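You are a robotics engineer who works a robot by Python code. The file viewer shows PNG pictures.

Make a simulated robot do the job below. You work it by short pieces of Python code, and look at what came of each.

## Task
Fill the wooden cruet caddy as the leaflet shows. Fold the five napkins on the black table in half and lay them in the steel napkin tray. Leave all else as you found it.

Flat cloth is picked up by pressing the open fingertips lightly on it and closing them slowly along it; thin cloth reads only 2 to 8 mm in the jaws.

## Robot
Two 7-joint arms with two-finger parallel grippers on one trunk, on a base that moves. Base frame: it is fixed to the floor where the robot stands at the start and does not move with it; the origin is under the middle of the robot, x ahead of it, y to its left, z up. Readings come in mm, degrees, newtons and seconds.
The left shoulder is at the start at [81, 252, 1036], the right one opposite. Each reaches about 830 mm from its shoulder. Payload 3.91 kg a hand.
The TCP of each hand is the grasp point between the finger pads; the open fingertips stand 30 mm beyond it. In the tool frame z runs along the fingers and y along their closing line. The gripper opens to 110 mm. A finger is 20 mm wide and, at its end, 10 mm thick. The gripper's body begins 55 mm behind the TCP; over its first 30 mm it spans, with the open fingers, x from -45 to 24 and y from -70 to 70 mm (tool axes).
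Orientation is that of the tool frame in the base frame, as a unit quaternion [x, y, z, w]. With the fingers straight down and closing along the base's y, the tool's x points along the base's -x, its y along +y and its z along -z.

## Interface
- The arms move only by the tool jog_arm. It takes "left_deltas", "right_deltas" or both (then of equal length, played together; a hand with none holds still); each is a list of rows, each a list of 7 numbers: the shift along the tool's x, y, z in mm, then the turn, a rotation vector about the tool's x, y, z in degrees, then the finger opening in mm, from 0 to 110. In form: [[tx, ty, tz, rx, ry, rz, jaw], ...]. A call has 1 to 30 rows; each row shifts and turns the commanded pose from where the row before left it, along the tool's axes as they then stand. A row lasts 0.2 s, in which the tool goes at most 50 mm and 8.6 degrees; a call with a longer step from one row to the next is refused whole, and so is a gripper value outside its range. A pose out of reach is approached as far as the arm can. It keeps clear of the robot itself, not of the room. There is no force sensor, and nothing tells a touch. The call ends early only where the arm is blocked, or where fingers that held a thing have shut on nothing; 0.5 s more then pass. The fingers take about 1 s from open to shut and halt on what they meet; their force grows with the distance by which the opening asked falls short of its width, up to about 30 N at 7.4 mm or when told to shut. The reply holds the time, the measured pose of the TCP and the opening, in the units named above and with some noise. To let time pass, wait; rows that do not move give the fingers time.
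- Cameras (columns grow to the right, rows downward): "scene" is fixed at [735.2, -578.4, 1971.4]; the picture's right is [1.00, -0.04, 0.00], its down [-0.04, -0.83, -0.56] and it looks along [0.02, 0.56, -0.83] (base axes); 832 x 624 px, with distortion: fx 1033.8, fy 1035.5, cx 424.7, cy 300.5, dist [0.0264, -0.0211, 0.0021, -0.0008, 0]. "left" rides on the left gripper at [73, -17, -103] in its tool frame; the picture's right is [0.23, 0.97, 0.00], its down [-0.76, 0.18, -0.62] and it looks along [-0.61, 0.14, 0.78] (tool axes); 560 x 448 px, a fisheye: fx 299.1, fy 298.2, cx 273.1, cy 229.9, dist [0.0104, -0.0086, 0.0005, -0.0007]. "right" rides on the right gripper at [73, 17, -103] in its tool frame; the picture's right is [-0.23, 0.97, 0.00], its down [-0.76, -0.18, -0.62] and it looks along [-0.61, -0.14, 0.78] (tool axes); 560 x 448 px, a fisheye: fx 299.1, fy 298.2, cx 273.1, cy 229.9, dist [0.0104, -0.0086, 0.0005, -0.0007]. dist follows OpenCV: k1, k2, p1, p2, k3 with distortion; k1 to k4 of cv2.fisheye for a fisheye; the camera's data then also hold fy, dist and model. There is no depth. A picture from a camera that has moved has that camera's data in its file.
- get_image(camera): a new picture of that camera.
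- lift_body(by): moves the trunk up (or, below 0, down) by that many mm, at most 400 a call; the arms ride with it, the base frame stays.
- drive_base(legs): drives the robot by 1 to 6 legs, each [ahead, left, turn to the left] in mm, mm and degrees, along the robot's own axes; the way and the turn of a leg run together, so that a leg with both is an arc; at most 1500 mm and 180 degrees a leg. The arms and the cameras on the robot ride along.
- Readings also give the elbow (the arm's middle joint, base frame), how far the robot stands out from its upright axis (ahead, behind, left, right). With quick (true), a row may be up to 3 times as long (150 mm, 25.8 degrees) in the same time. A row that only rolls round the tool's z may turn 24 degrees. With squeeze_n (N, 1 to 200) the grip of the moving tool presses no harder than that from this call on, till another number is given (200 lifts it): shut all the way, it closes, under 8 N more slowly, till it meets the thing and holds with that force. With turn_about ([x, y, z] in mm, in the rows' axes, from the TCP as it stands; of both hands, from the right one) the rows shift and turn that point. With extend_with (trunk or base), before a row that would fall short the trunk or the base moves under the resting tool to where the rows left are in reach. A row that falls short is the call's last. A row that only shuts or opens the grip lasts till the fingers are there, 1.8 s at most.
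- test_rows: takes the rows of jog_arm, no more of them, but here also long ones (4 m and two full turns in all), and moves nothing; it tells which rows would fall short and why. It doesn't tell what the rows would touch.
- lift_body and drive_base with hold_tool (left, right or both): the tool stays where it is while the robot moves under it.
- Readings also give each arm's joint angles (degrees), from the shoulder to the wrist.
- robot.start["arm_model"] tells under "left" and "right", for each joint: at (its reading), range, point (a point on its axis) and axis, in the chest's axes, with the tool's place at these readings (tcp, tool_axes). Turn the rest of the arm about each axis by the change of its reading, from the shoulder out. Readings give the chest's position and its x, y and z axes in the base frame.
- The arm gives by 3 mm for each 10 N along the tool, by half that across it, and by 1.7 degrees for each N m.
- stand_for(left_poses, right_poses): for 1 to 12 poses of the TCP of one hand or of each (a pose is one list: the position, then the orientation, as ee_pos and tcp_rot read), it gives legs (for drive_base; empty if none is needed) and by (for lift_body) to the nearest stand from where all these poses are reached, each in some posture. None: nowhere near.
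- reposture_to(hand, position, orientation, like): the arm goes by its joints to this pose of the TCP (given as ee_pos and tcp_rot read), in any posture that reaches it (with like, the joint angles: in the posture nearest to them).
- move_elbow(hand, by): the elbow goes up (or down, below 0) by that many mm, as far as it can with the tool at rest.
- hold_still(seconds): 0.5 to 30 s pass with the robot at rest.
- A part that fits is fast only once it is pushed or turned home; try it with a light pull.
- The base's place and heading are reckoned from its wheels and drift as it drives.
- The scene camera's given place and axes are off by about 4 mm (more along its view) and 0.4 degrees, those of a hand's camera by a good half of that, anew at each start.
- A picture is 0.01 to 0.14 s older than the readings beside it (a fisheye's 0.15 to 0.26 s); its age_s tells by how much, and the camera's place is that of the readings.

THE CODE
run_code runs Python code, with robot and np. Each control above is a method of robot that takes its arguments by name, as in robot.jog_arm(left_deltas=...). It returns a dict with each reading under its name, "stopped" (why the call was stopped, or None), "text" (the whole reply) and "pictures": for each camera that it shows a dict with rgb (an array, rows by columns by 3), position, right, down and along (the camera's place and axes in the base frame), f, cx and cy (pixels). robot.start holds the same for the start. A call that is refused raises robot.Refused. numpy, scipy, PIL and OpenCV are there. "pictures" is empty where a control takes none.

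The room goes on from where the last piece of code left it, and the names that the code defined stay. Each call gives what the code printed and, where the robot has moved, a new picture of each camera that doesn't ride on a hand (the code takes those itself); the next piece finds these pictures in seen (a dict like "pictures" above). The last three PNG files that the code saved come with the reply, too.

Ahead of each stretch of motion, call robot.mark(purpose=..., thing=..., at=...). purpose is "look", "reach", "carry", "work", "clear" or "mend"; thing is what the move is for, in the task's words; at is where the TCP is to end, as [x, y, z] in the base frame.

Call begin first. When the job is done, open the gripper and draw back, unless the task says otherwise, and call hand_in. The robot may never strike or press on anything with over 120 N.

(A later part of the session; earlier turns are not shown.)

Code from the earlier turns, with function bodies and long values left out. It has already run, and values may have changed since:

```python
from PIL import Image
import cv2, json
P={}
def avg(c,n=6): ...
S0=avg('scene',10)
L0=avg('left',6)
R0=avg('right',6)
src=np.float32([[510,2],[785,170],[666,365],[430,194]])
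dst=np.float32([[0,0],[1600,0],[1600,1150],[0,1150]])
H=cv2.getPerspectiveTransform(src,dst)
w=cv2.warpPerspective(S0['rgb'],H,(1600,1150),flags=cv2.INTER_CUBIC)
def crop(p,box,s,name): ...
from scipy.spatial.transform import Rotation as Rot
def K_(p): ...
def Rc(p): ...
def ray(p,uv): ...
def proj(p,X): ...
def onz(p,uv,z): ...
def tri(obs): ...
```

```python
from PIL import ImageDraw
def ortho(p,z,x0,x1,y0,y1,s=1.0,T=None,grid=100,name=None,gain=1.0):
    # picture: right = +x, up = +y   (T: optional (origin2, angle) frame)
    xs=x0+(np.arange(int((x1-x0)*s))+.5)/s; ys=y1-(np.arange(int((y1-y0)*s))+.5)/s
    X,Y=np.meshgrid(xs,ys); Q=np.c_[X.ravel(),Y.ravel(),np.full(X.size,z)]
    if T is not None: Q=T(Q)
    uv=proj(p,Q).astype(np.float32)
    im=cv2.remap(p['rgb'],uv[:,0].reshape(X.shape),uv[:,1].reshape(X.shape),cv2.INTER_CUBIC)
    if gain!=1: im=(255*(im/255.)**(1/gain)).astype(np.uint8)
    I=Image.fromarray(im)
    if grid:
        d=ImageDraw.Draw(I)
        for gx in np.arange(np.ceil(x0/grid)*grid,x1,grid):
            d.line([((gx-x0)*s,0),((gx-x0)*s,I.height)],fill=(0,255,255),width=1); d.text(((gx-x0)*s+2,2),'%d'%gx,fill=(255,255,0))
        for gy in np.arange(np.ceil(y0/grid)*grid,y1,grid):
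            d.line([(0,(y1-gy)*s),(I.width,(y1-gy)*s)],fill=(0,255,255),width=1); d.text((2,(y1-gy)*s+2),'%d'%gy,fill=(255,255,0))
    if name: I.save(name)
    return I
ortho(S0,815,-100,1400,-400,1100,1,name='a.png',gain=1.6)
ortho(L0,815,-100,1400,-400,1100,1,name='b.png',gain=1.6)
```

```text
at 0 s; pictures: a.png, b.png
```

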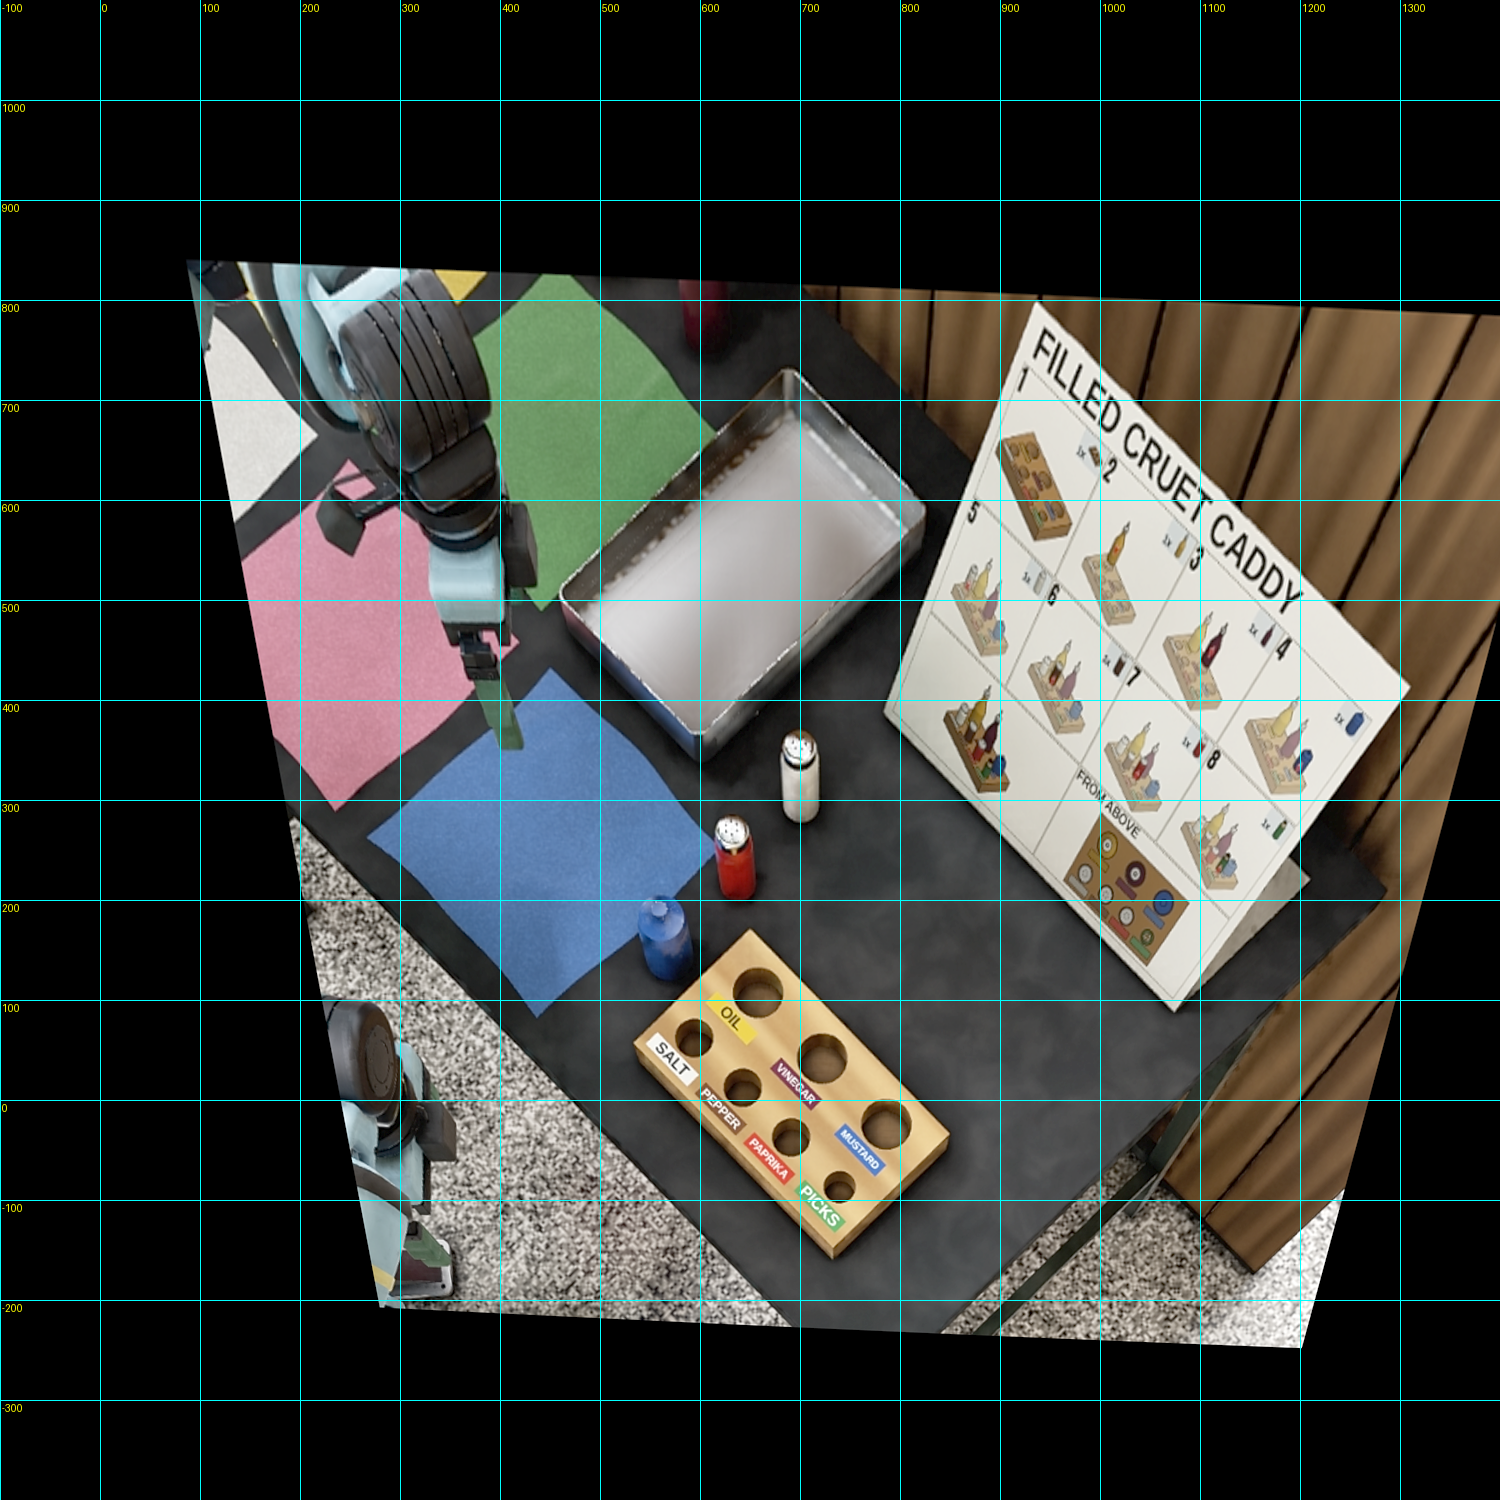

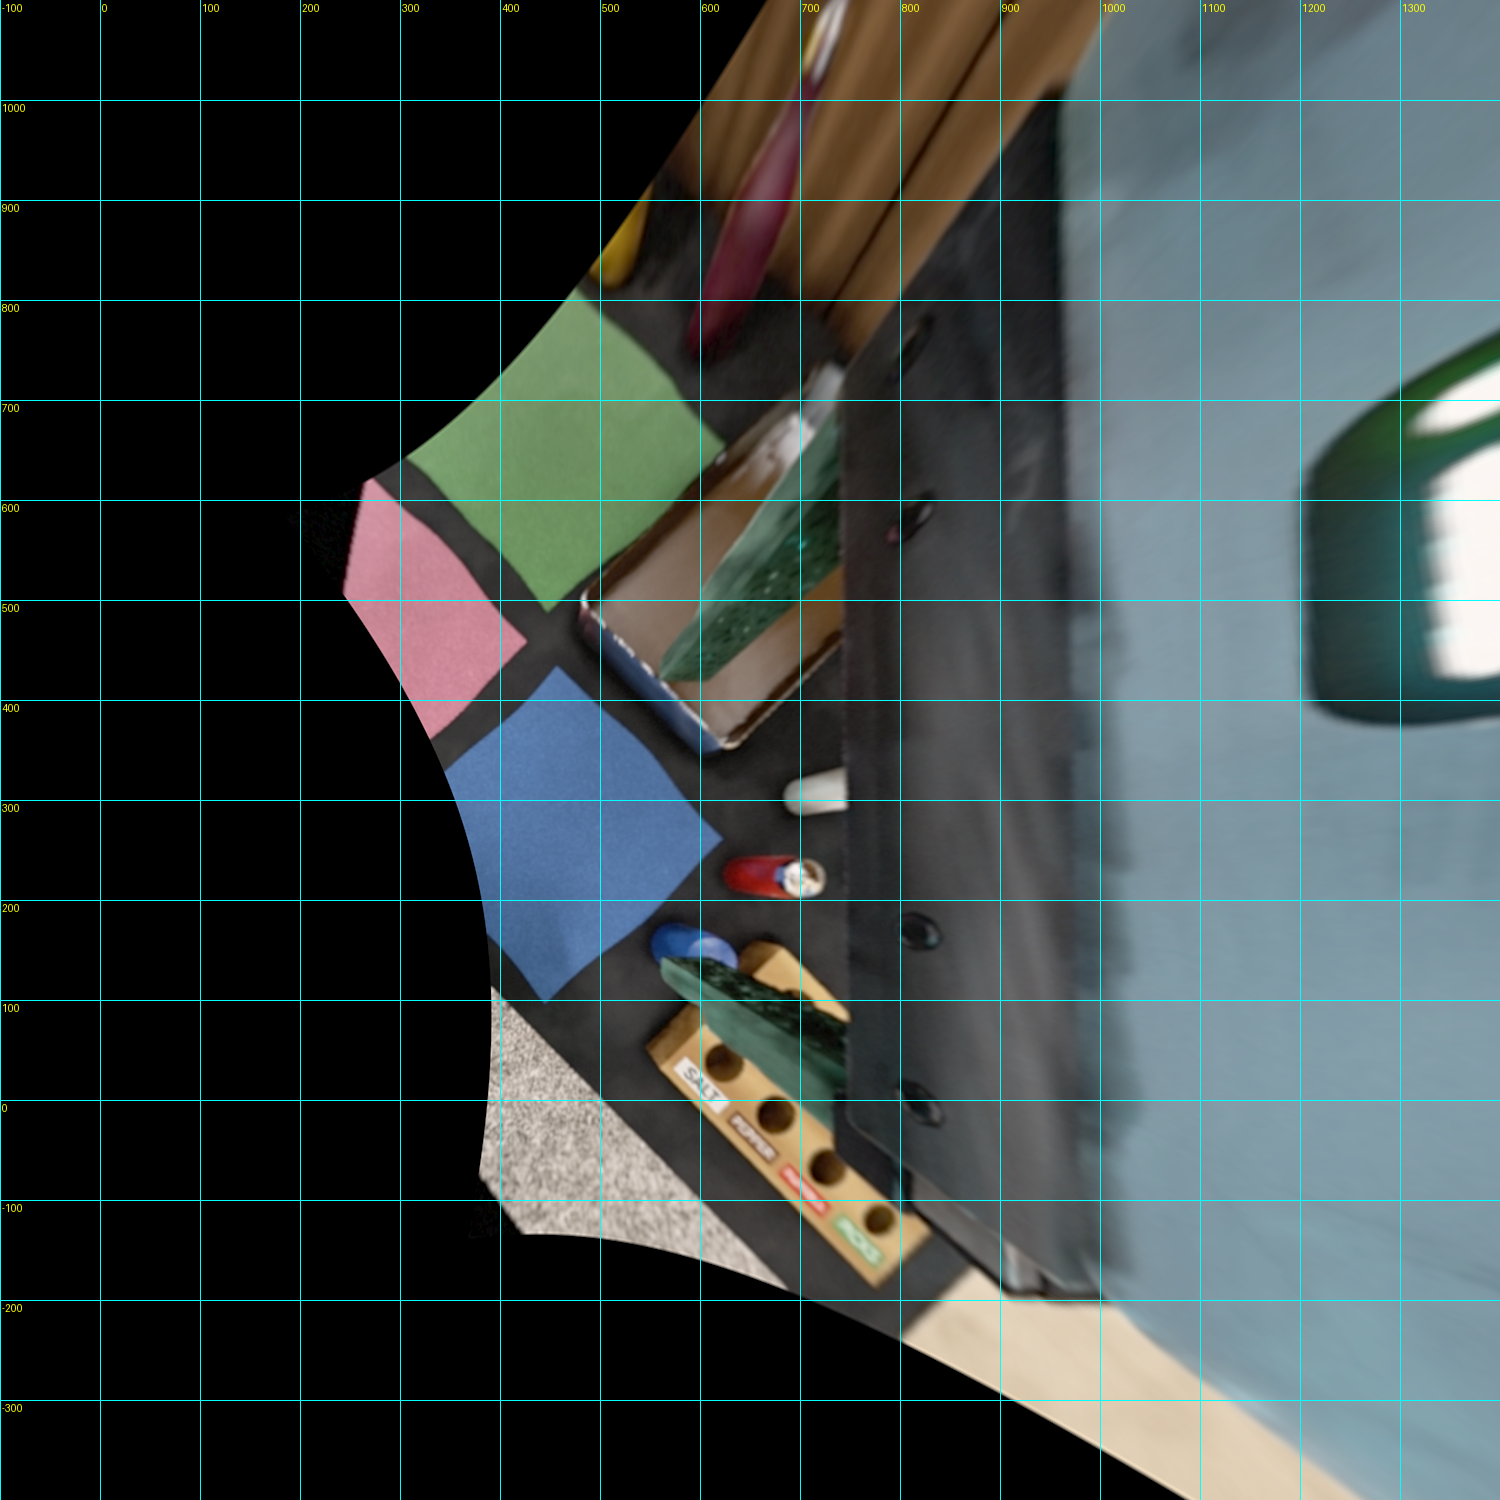

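```python
crop(S0,(0,280,220,624),4,'a.png')
I=Image.fromarray((255*(R0['rgb']/255.)**(1/1.5)).astype(np.uint8)); crop(np.array(I),(0,0,560,320),3,'b.png')
for z in [0,100,200,300,400]:
    print(z,onz(S0,[(72,590),(68,610),(15,615),(3,318)],z).tolist().__repr__()[:0], onz(S0,[(72,565),(68,610),(15,615),(3,318)],z).round().tolist())
print('leg foot', onz(R0,[(276,143)],0), onz(R0,[(280,0),(140,0),(420,0)],0))
print('far leg foot', onz(S0,[(660,515)],0))
print('edge',onz(S0,[(0,270),(372,623),(509,623),(804,283),(370,0)],815))
def quat(R): return Rot.from_matrix(R).as_quat().tolist()
def Rdown(yaw):  # yaw 0 = start pose (camera toward -x)
    return Rot.from_euler('z',yaw,degrees=True).as_matrix()@np.diag([-1.,1,-1])
for x in [600,700,750,800,850,900,1000,1200]:
    r=robot.stand_for(left_poses=[[x,252,845]+quat(Rdown(0))])
    print(x,r)
```

```text
0  [[78.0, 162.0, 0.0], [84.0, 73.0, 0.0], [-15.0, 69.0, 0.0], [-163.0, 748.0, 0.0]]
100  [[111.0, 124.0, 100.0], [117.0, 40.0, 100.0], [23.0, 36.0, 100.0], [-118.0, 680.0, 100.0]]
200  [[145.0, 86.0, 200.0], [150.0, 7.0, 200.0], [61.0, 3.0, 200.0], [-72.0, 613.0, 200.0]]
300  [[178.0, 49.0, 300.0], [183.0, -26.0, 300.0], [99.0, -30.0, 300.0], [-27.0, 546.0, 300.0]]
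400  [[211.0, 11.0, 400.0], [216.0, -59.0, 400.0], [137.0, -62.0, 400.0], [19.0, 479.0, 400.0]]
leg foot [[ 769.5 -219.7    0. ]] [[ 232.7  -82.1    0. ]
 [  68.2 -551.5    0. ]
 [ 282.3  427.7    0. ]]
far leg foot [[1244.2  212.5    0. ]]
edge [[ 189.6  278.8  815. ]
 [ 692.  -226.4  815. ]
 [ 844.2 -233.1  815. ]
 [1287.   209.1  815. ]
 [ 704.1  813.8  815. ]]
600 {'stopped': None, 'text': 'legs: []\nby: 0.0', 'legs': [], 'by': 0.0, 'pictures': {}}
700 {'stopped': None, 'text': 'legs: [[150.0, 0.0, 0.0]]\nby: 0.0', 'legs': [[150.0, 0.0, 0.0]], 'by': 0.0, 'pictures': {}}
750 {'stopped': None, 'text': 'legs: [[150.0, 0.0, 0.0]]\nby: 0.0', 'legs': [[150.0, 0.0, 0.0]], 'by': 0.0, 'pictures': {}}
800 {'stopped': None, 'text': 'legs: [[225.0, 0.0, 0.0]]\nby: 0.0', 'legs': [[225.0, 0.0, 0.0]], 'by': 0.0, 'pictures': {}}
850 {'stopped': None, 'text': 'legs: [[300.0, -75.0, 0.0]]\nby: 0.0', 'legs': [[300.0, -75.0, 0.0]], 'by': 0.0, 'pictures': {}}
900 {'stopped': None, 'text': 'legs: [[300.0, -75.0, 0.0]]\nby: 0.0', 'legs': [[300.0, -75.0, 0.0]], 'by': 0.0, 'pictures': {}}
1000 {'stopped': None, 'text': 'legs: [[375.0, -150.0, 0.0], [0.0, 0.0, -15.0]]\nby: 0.0', 'legs': [[375.0, -150.0, 0.0], [0.0, 0.0, -15.0]], 'by': 0.0, 'pictures': {}}
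1200 {'stopped': None, 'text': 'legs: None\nby: None', 'legs': None, 'by': None, 'pictures': {}}
at 0 s; pictures: scene, a.png, b.png
```

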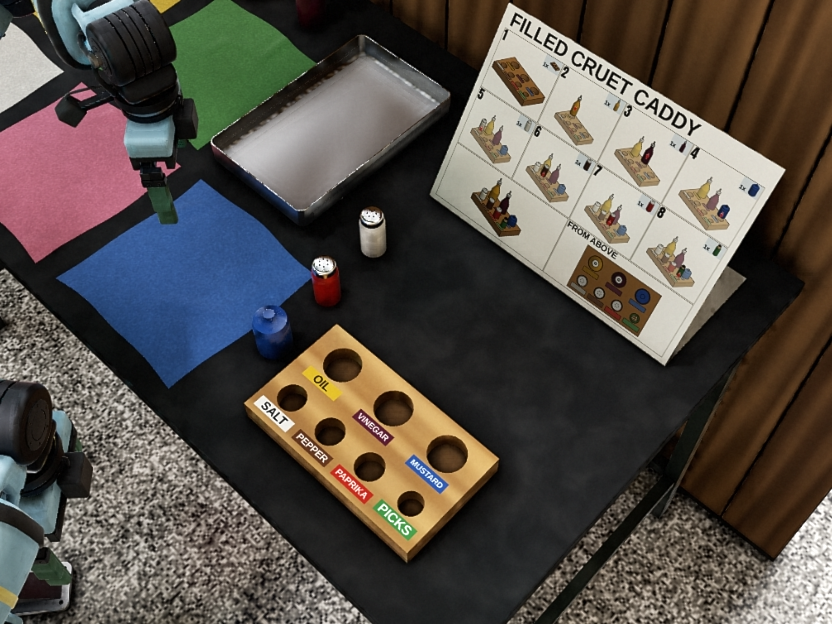

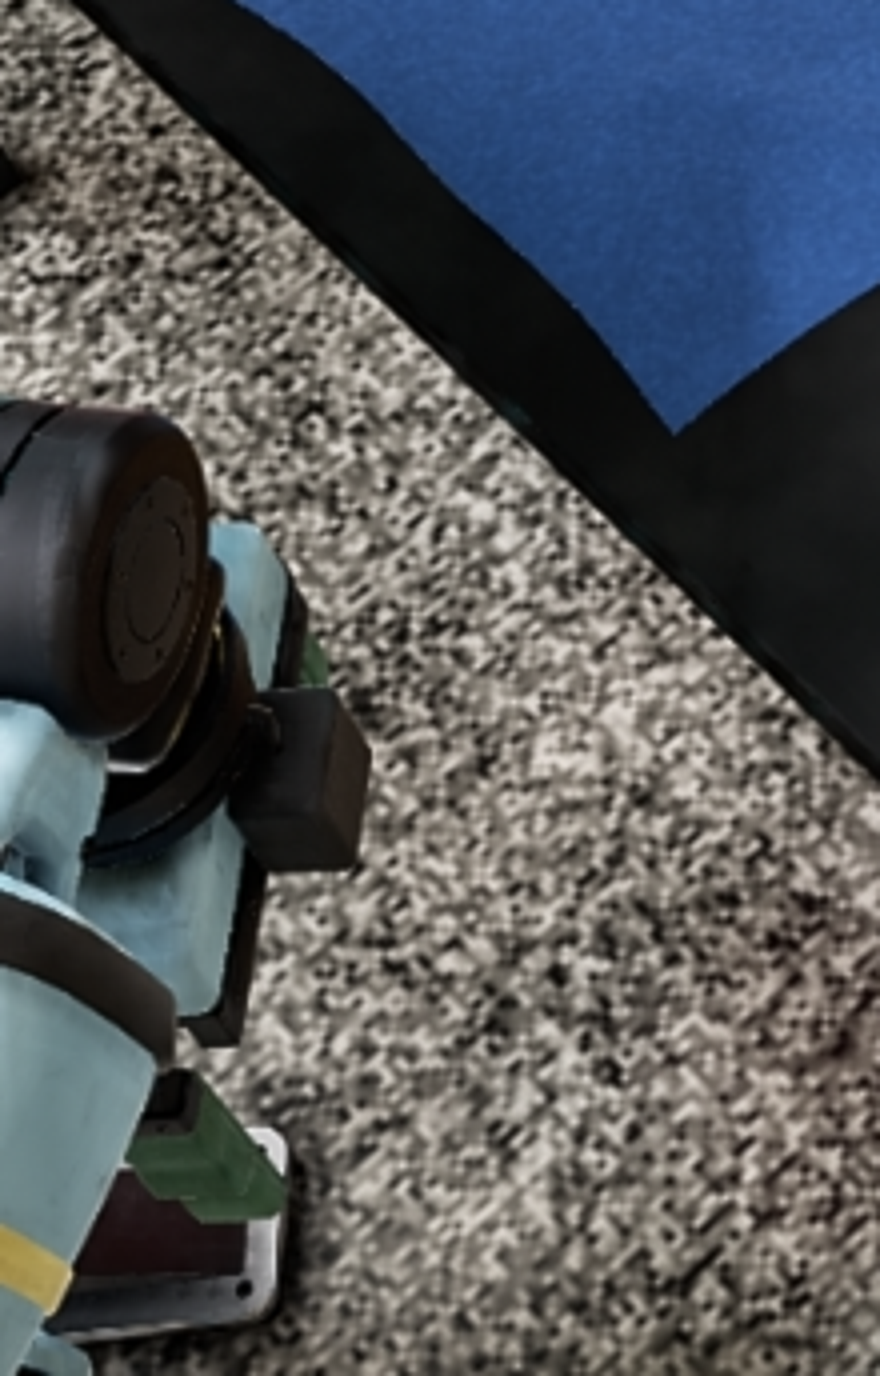

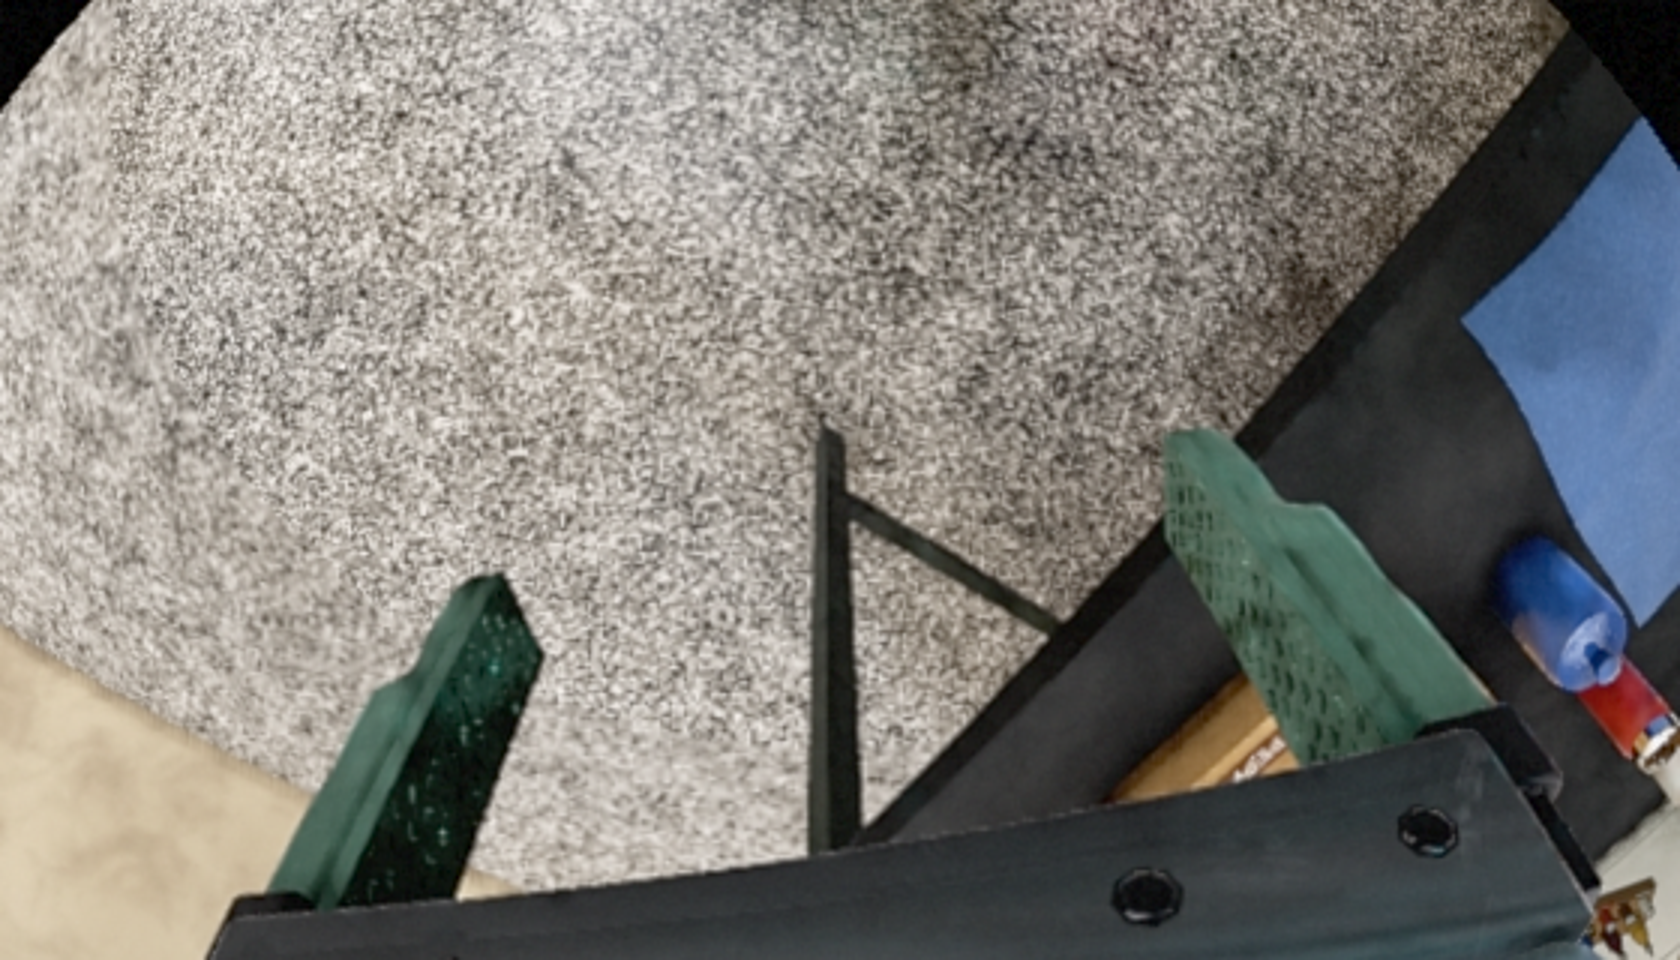

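```python
crop(S0,(235,190,415,400),7,'a.png')
crop(S0,(235,310,510,570),5.5,'b.png')
ortho(S0,845,520,880,-190,170,4,name='c.png',grid=50,gain=1.3)
```

```text
at 0 s; pictures: a.png, b.png, c.png
```

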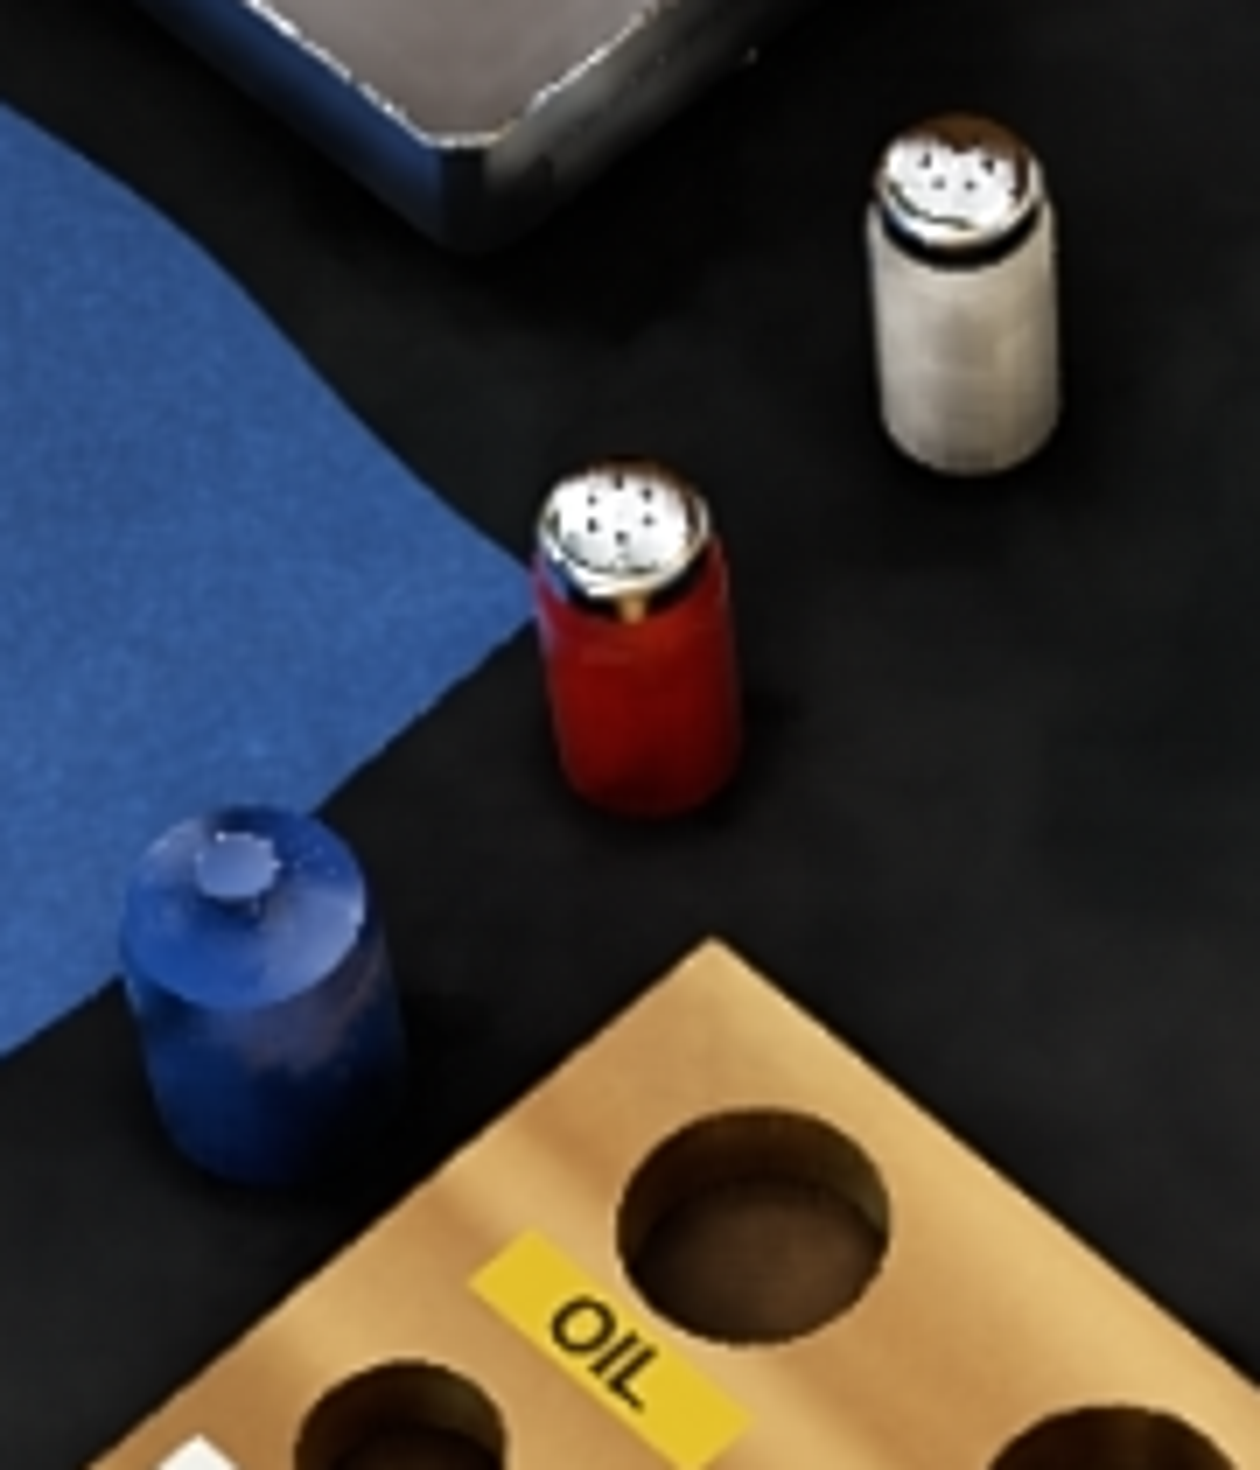

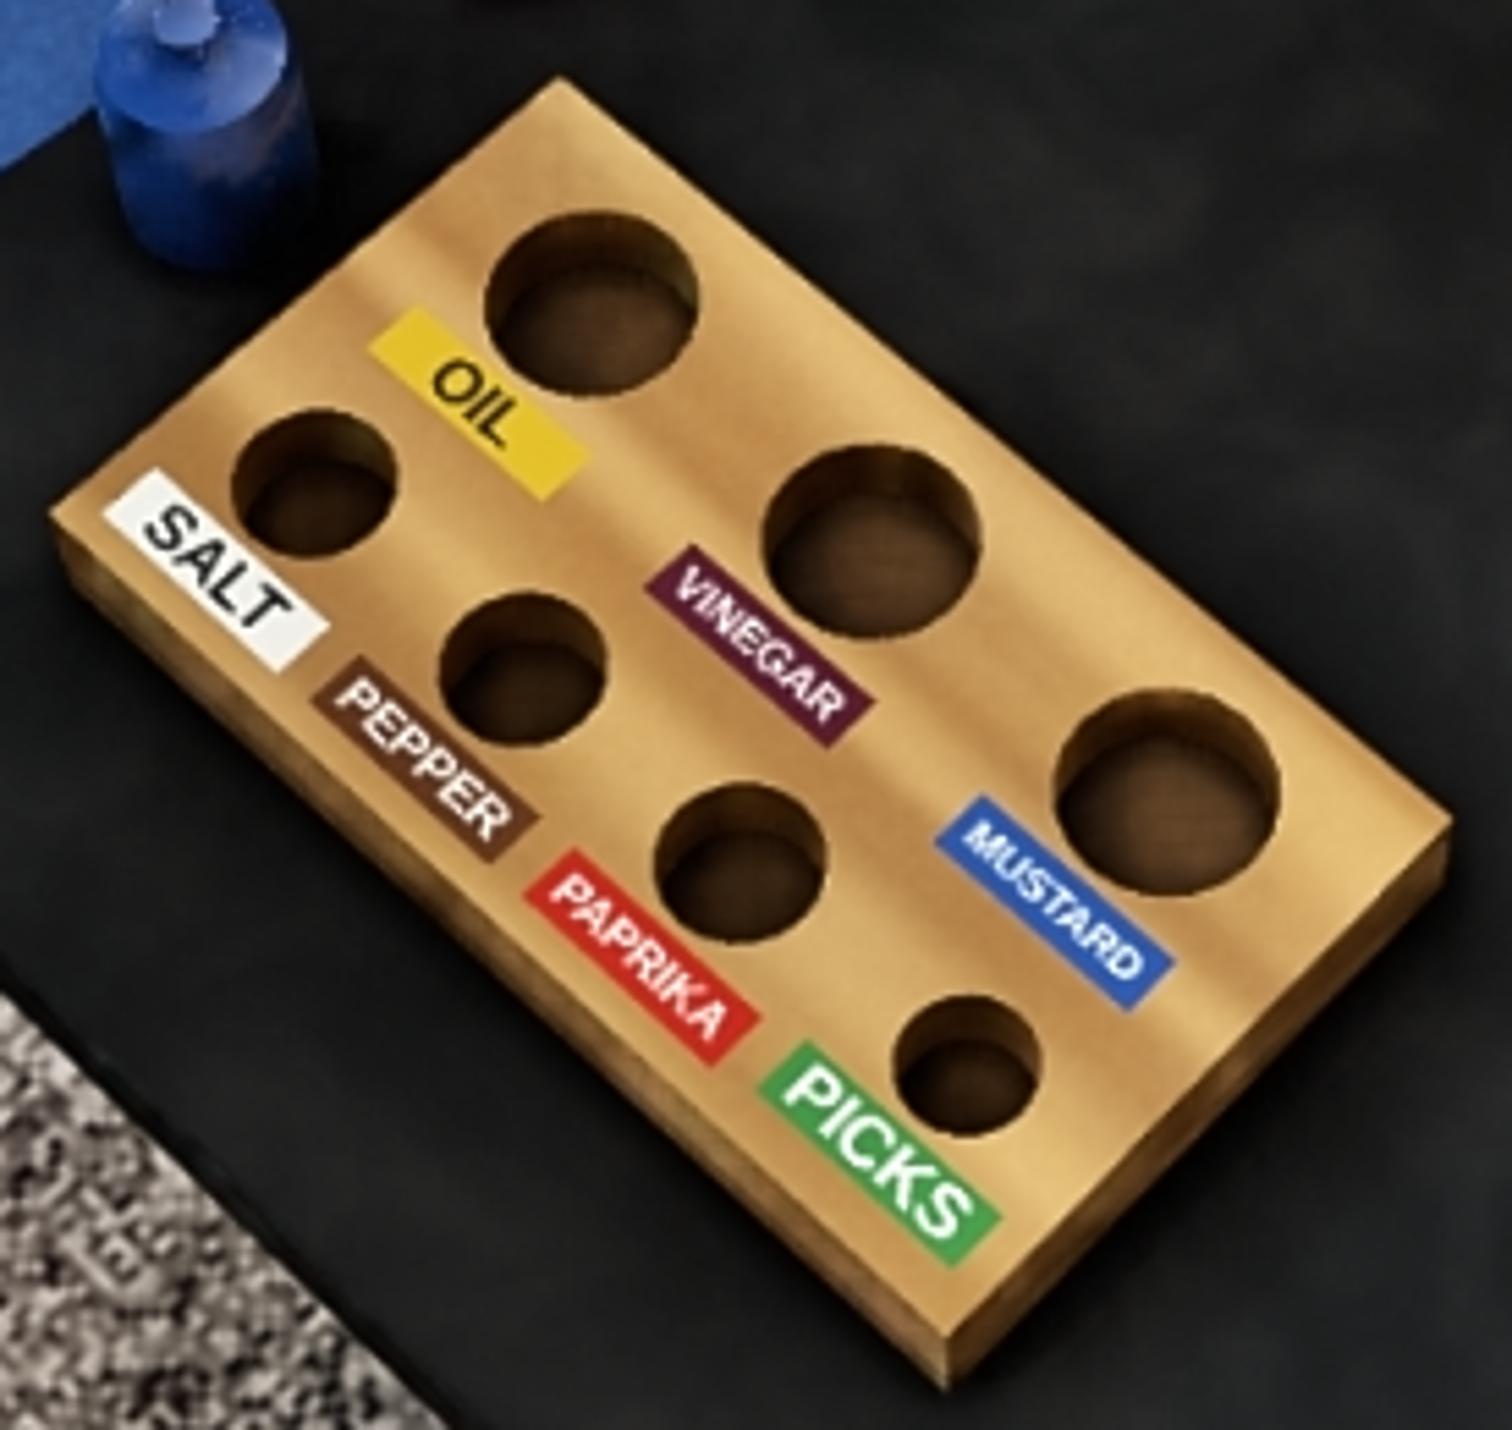

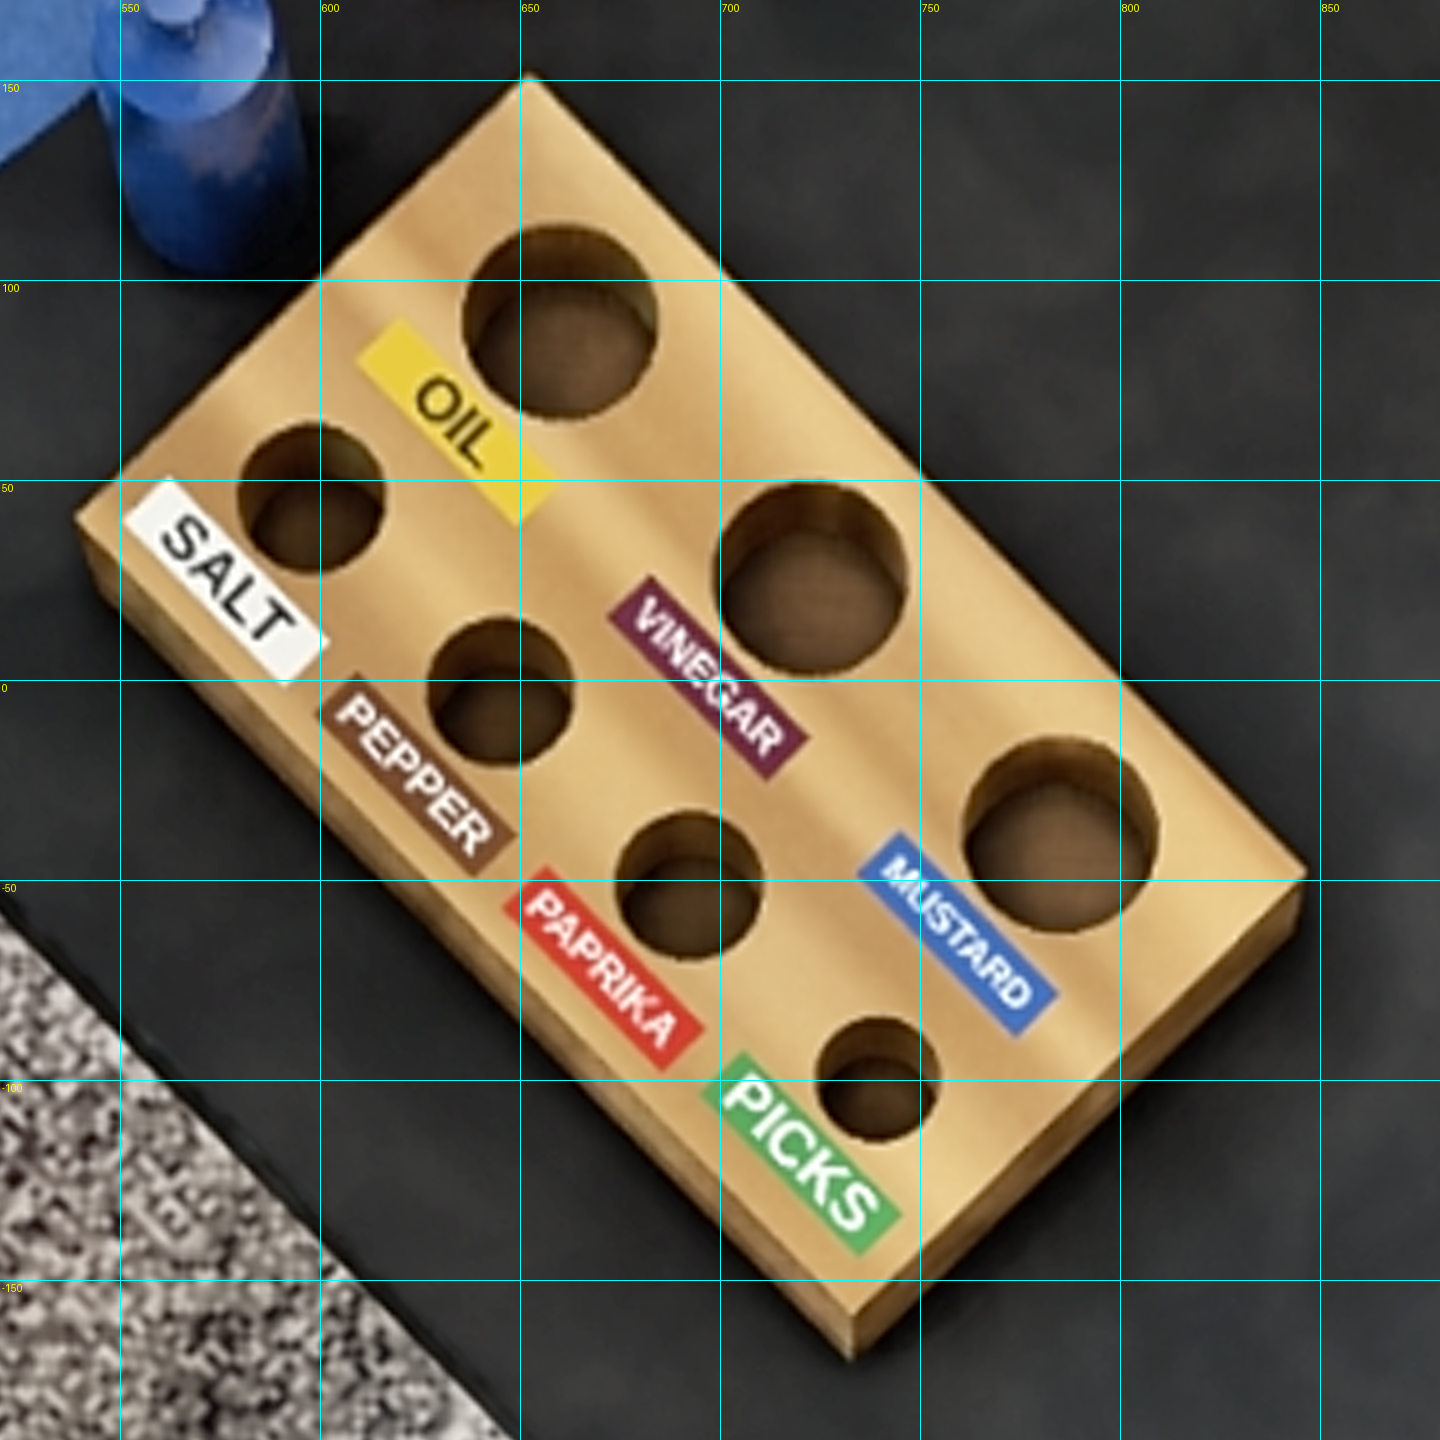

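```python
from scipy.optimize import least_squares
AM=robot.start['arm_model']
ST={'r':robot.start}
def st(): return ST['r']
def fkc(h,q,full=False):
    m=AM[h]; R=np.eye(3); t=np.zeros(3); pts=[]; axs=[]
    for i in range(7):
        a=np.array(m['axis'][i]); a/=np.linalg.norm(a); p=np.array(m['point'][i])
        pts.append(R@p+t); axs.append(R@a)
        th=np.radians(q[i]-m['at'][i]); Kx=np.array([[0,-a[2],a[1]],[a[2],0,-a[0]],[-a[1],a[0],0]])
        Ri=np.eye(3)+np.sin(th)*Kx+(1-np.cos(th))*Kx@Kx
        t=R@(p-Ri@p)+t; R=R@Ri
    P=R@np.array(m['tcp'])+t; O=R@np.array(m['tool_axes']).T
    return (P,O,np.array(pts),np.array(axs)) if full else (P,O)
def chest(r=None):
    r=r or st(); return np.array(r['chest position']),np.array(r['chest axes']).T
def fk(h,q,ch=None,full=False):
    c,C=ch or chest(); o=fkc(h,q,True)
    if full: return c+C@o[0],C@o[1],c+o[2]@C.T,o[3]@C.T
    return c+C@o[0],C@o[1]
def pose(h,r=None):
    r=r or st(); return np.array(r[h+'_ee_pos'],float),Rot.from_quat(r[h+'_tcp_rot']).as_matrix()
def joints(h,r=None): return np.array((r or st())[h+'_joint angles'],float)
for h in ['left','right']: print(fk(h,joints(h))[0],pose(h)[0], fk(h,joints(h),full=True)[2].round())
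print(robot.start['text'][:10])
for d in [150,180,210,240,280]:
    r=robot.test_rows(left_deltas=[[-d,0,198,0,0,0,110]])
    print(d+477,r['text'])
print(r.keys())
```

```text
[ 477.7  259.7 1043.6] [ 477.6  259.7 1043.4] [[  81.  182. 1036.]
 [  81.  252. 1036.]
 [ 136.  329. 1068.]
 [ 284.  489. 1154.]
 [ 360.  429. 1188.]
 [ 476.  261. 1234.]
 [ 477.  261. 1179.]]
[ 402.1 -155.9 1010.8] [ 401.8 -156.3 1010.8] [[  81. -182. 1036.]
 [  81. -252. 1036.]
 [ 149. -319. 1067.]
 [ 324. -452. 1149.]
 [ 366. -362. 1174.]
 [ 401. -158. 1201.]
 [ 401. -157. 1146.]]
clock: 0.0
627 every row is in reach
657 every row is in reach
687 every row is in reach
717 every row is in reach
757 left hand would fall short: row 1 (row 1: joint 7 at its end (1 is at the shoulder); short by 41.0 mm and 0.0 degrees; no clear posture reaches the last pose from here; it does with the base 100.0 mm ahead and 0.0 to the left; it does with the tool turned by [0.0, -30.0, 0.0] degrees about the base axes; with extend_with the robot looks for a place from which the rows are in reach)
dict_keys(['stopped', 'text', 'left hand would fall short', 'pictures'])
at 0 s; pictures: scene
```

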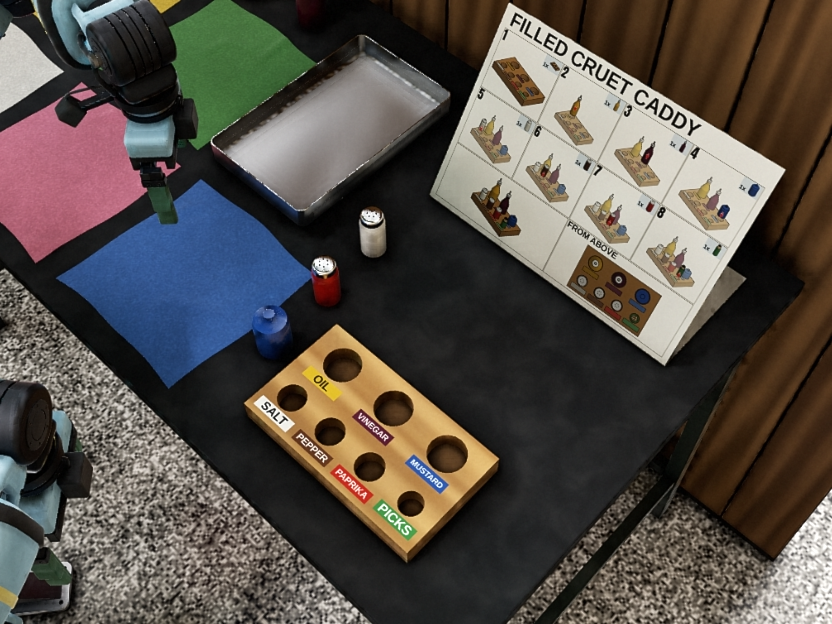

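```python
from scipy.spatial.transform import Slerp
TH=44.8; ZT=815.
def Rz(a): return Rot.from_euler('z',a,degrees=True).as_matrix()
def Ry(a): return Rot.from_euler('y',a,degrees=True).as_matrix()
def Rx(a): return Rot.from_euler('x',a,degrees=True).as_matrix()
RT=Rz(TH)
def B(u,v=None,z=None):
    a=np.array(u if v is None else [u,v,z],float); return a@RT.T
def U(p): return np.array(p,float)@RT
def ori(yaw,tilt=0,side=0):
    # table-frame yaw of the direction camera->fingers; tilt>0 swings the fingers that way; side>0 swings them to the left of it
    return RT@Rz(yaw)@Rx(side)@Ry(-tilt)@np.diag([-1.,1,-1])
def sideg(dirn,t): return ori(dirn+180,-t)
def ik(h,P,O,q0,ch=None,wq=0.02,elbow=None):
    rg=np.array(AM[h]['range']); q0=np.clip(q0,rg[:,0]+.01,rg[:,1]-.01)
    def f(q):
        p,o,pts,_=fk(h,q,ch,True)
        e=[p-P,Rot.from_matrix(O.T@o).as_rotvec(degrees=True)*3,wq*(q-q0)]
        if elbow is not None: e.append([0.02*(pts[3][2]-elbow)])
        return np.concatenate(e)
    s=least_squares(f,q0,bounds=(rg[:,0],rg[:,1]),max_nfev=60)
    return s.x,np.linalg.norm(s.fun[:6])
def chest_at(u,v,hd,c0=(64.6,0,1046.8)):
    R=Rz(TH+hd); return B(u,v,0)+R@np.array(c0), R@np.array(robot.start['chest axes']).T
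def ang(A,Bm): return np.degrees(np.linalg.norm(Rot.from_matrix(A.T@Bm).as_rotvec()))
def dense(keys,blend=40,n=60):
    # keys: list of (P,R,jaw) ; corners rounded; returns arrays sampled n per leg
    Ps=np.array([k[0] for k in keys],float); Js=np.array([k[2] for k in keys],float)
    sl=Slerp(np.arange(len(keys)),Rot.from_matrix([k[1] for k in keys]))
    s=np.linspace(0,len(keys)-1,n*(len(keys)-1)+1)
    P=np.array([np.interp(s,np.arange(len(keys)),Ps[:,i]) for i in range(3)]).T
    for i in range(1,len(keys)-1):
        bl=keys[i][3] if len(keys[i])>3 else blend
        l0=np.linalg.norm(Ps[i]-Ps[i-1]); l1=np.linalg.norm(Ps[i+1]-Ps[i])
        if min(l0,l1)<1e-6 or bl<=0: continue
        a=min(.5,bl/l0); b=min(.5,bl/l1)
        A=Ps[i]+(Ps[i-1]-Ps[i])*a; C=Ps[i]+(Ps[i+1]-Ps[i])*b
        m=(s>=i-a)&(s<=i+b); t=np.where(s[m]<i,.5*(s[m]-(i-a))/a,.5+.5*(s[m]-i)/b)[:,None]
        P[m]=(1-t)**2*A+2*t*(1-t)*Ps[i]+t*t*C
    return s,P,sl,np.interp(s,np.arange(len(keys)),Js)
CMD={h:[*pose(h),110.] for h in ['left','right']}
def plan(K,v=42,w=8.0,blend=40,vend=None,ease=1.5,nmin=1):
    # K: {hand:[keys]} (same count); v scalar or per leg
    D={h:dense([tuple(CMD[h])]+list(k),blend) for h,k in K.items()}
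    s=next(iter(D.values()))[0]; nleg=int(s[-1]); vs=np.broadcast_to(np.array(v,float),(nleg,))
    vv=vs[np.minimum(s[:-1].astype(int),nleg-1)]; dt=np.full(len(s)-1,1e-6)
    for h,(s,P,sl,J) in D.items():
        Rs=sl(s); da=np.degrees((Rs[:-1].inv()*Rs[1:]).magnitude())
        dt=np.maximum(dt,np.maximum(np.linalg.norm(np.diff(P,axis=0),axis=1)/vv,da/w)); dt=np.maximum(dt,np.abs(np.diff(J))/22)
    T=np.r_[0,np.cumsum(dt)]; e=min(ease,T[-1]); tot=T[-1]+e; N=max(nmin,int(np.ceil(tot))); t=np.arange(1,N+1)*tot/N
    tau=t-e/2
    if e>0: tau=np.where(t<e,t*t/(2*e),np.where(t>tot-e,T[-1]-(tot-t)**2/(2*e),t-e/2))
    sq=np.clip(np.interp(tau,T,s),0,nleg); sq[-1]=nleg
    out={}
    for h,(s,P,sl,J) in D.items():
        out[h]=[(np.array([np.interp(x,s,P[:,i]) for i in range(3)]),sl(x).as_matrix(),float(np.interp(x,s,J))) for x in sq]
    return out
def torows(h,ps,start=None):
    p,R=(start or CMD[h])[:2]; rows=[]
    for P,O,j in ps:
        rows.append([*(R.T@(P-p)),*Rot.from_matrix(R.T@O).as_rotvec(degrees=True),j]); p,R=P,O
    return [[round(float(x),3) for x in r] for r in rows]
def test(pl):
    n=len(next(iter(pl.values()))); idx=np.unique(np.linspace(0,n-1,min(n,30)).round().astype(int))
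    r=robot.test_rows(**{h+'_deltas':torows(h,[ps[i] for i in idx]) for h,ps in pl.items()})
    print(n,'rows:',r['text']); return r['text']=='every row is in reach'
def show(r=None):
    r=r or st()
    for h in ['left','right']:
        p,R=pose(h,r); print(h,'uvz',U(p),'err',(U(p-CMD[h][0])).round(1),round(ang(R,CMD[h][1]),2),'w',r[h+'_width'],'q',joints(h,r).round(),'elb',U(r[h+'_elbow']).round())
    b=r['robot x, y, heading']; print('t',r['clock'],'base uv',U([b[0],b[1],0])[:2],round(b[2]-TH,1),'chest',r['chest position'],'out',r['stands out'],'stopped',r['stopped'])
def sync(hs=('left','right')):
    for h in hs: CMD[h][0],CMD[h][1]=pose(h)
def run(pl,quiet=False,**kw):
    n=len(next(iter(pl.values()))); parts=np.array_split(np.arange(n),int(np.ceil(n/30)))
    for idx in parts:
        r=robot.jog_arm(**{h+'_deltas':torows(h,[ps[i] for i in idx]) for h,ps in pl.items()},**kw); ST['r']=r
        for h,ps in pl.items(): CMD[h]=list(ps[idx[-1]])
        if r['stopped']:
            print('STOPPED',r['text']); show(); sync(list(pl)); return False
    if not quiet: show()
    return True
def simq(pl,ch=None,q0=None,every=4,**kw):
    for h,ps in pl.items():
        q=joints(h) if q0 is None else q0[h]
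        for i,(P,O,j) in enumerate(ps):
            q,e=ik(h,P,O,q,ch,**kw)
            if i%every==0 or i==len(ps)-1 or e>1: print(h,i,U(P).round(),q.round(),round(e,1),'elb',U(fk(h,q,ch,True)[2][3]).round())
print('vinegar base',U(onz(S0,[(310,29)],ZT)), 'tip', [U(onz(L0,[(546,311)],z)).round() for z in (960,980,1000)])
print('oil',U(onz(L0,[(556,238),(549,228)],ZT+5)))
print(U(pose('left')[0]),U(pose('right')[0]))
p0=pose('left')[0]
keys=[(B(560,60,1060),ori(-44.8+115,-20),110),(B(640,230,1060),sideg(5,65),110),(B(952,236,880),sideg(5,68),110)]
pl=plan({'left':keys}); test(pl); simq(pl)
```

```text
vinegar base [[955.3 103.6 815. ]] tip [array([[975., 112., 960.]]), array([[920.,  88., 980.]]), array([[ 864.,   63., 1000.]])]
oil [[1003.7  240.8  820. ]
 [ 955.3  212.1  820. ]]
[ 521.9 -152.3 1043.4] [ 175.  -394.  1010.8]
40 rows: every row is in reach
left 0 [ 523. -147. 1044.] [ 155.   51.  -96.  104.  -66.  102. -122.] 0.0 elb [ 547.  152. 1153.]
left 4 [ 533.  -91. 1048.] [159.  62. -98. 108. -61. 103. -97.] 0.0 elb [ 540.  213. 1137.]
left 8 [ 543.  -33. 1053.] [163.  74. -99. 111. -59. 104. -72.] 0.0 elb [ 524.  274. 1110.]
left 12 [ 554.   25. 1057.] [167.  85. -98. 113. -59. 107. -46.] 0.0 elb [ 499.  323. 1073.]
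left 16 [ 569.   77. 1060.] [170.  97. -93. 117. -65. 107. -24.] 0.0 elb [ 467.  362. 1029.]
left 20 [ 589.  122. 1060.] [170. 109. -86. 125. -80. 101.  -8.] 0.0 elb [424. 392. 980.]
left 24 [ 610.  167. 1060.] [170. 118. -83. 134. -99.  96.  11.] 0.0 elb [385. 406. 943.]
left 28 [ 632.  209. 1059.] [ 170.  123.  -87.  140. -123.   94.   35.] 0.0 elb [366. 409. 925.]
left 32 [ 728.  232. 1009.] [ 167.  122. -104.  127. -145.   78.   47.] 0.0 elb [372. 407. 927.]
left 36 [872. 234. 926.] [ 169.  107. -128.   96. -154.   51.   59.] 0.0 elb [436. 381. 969.]
left 39 [952. 236. 880.] [ 159.   87. -144.   71. -157.   30.   86.] 0.0 elb [ 499.  326. 1037.]
at 0 s; pictures: scene
```

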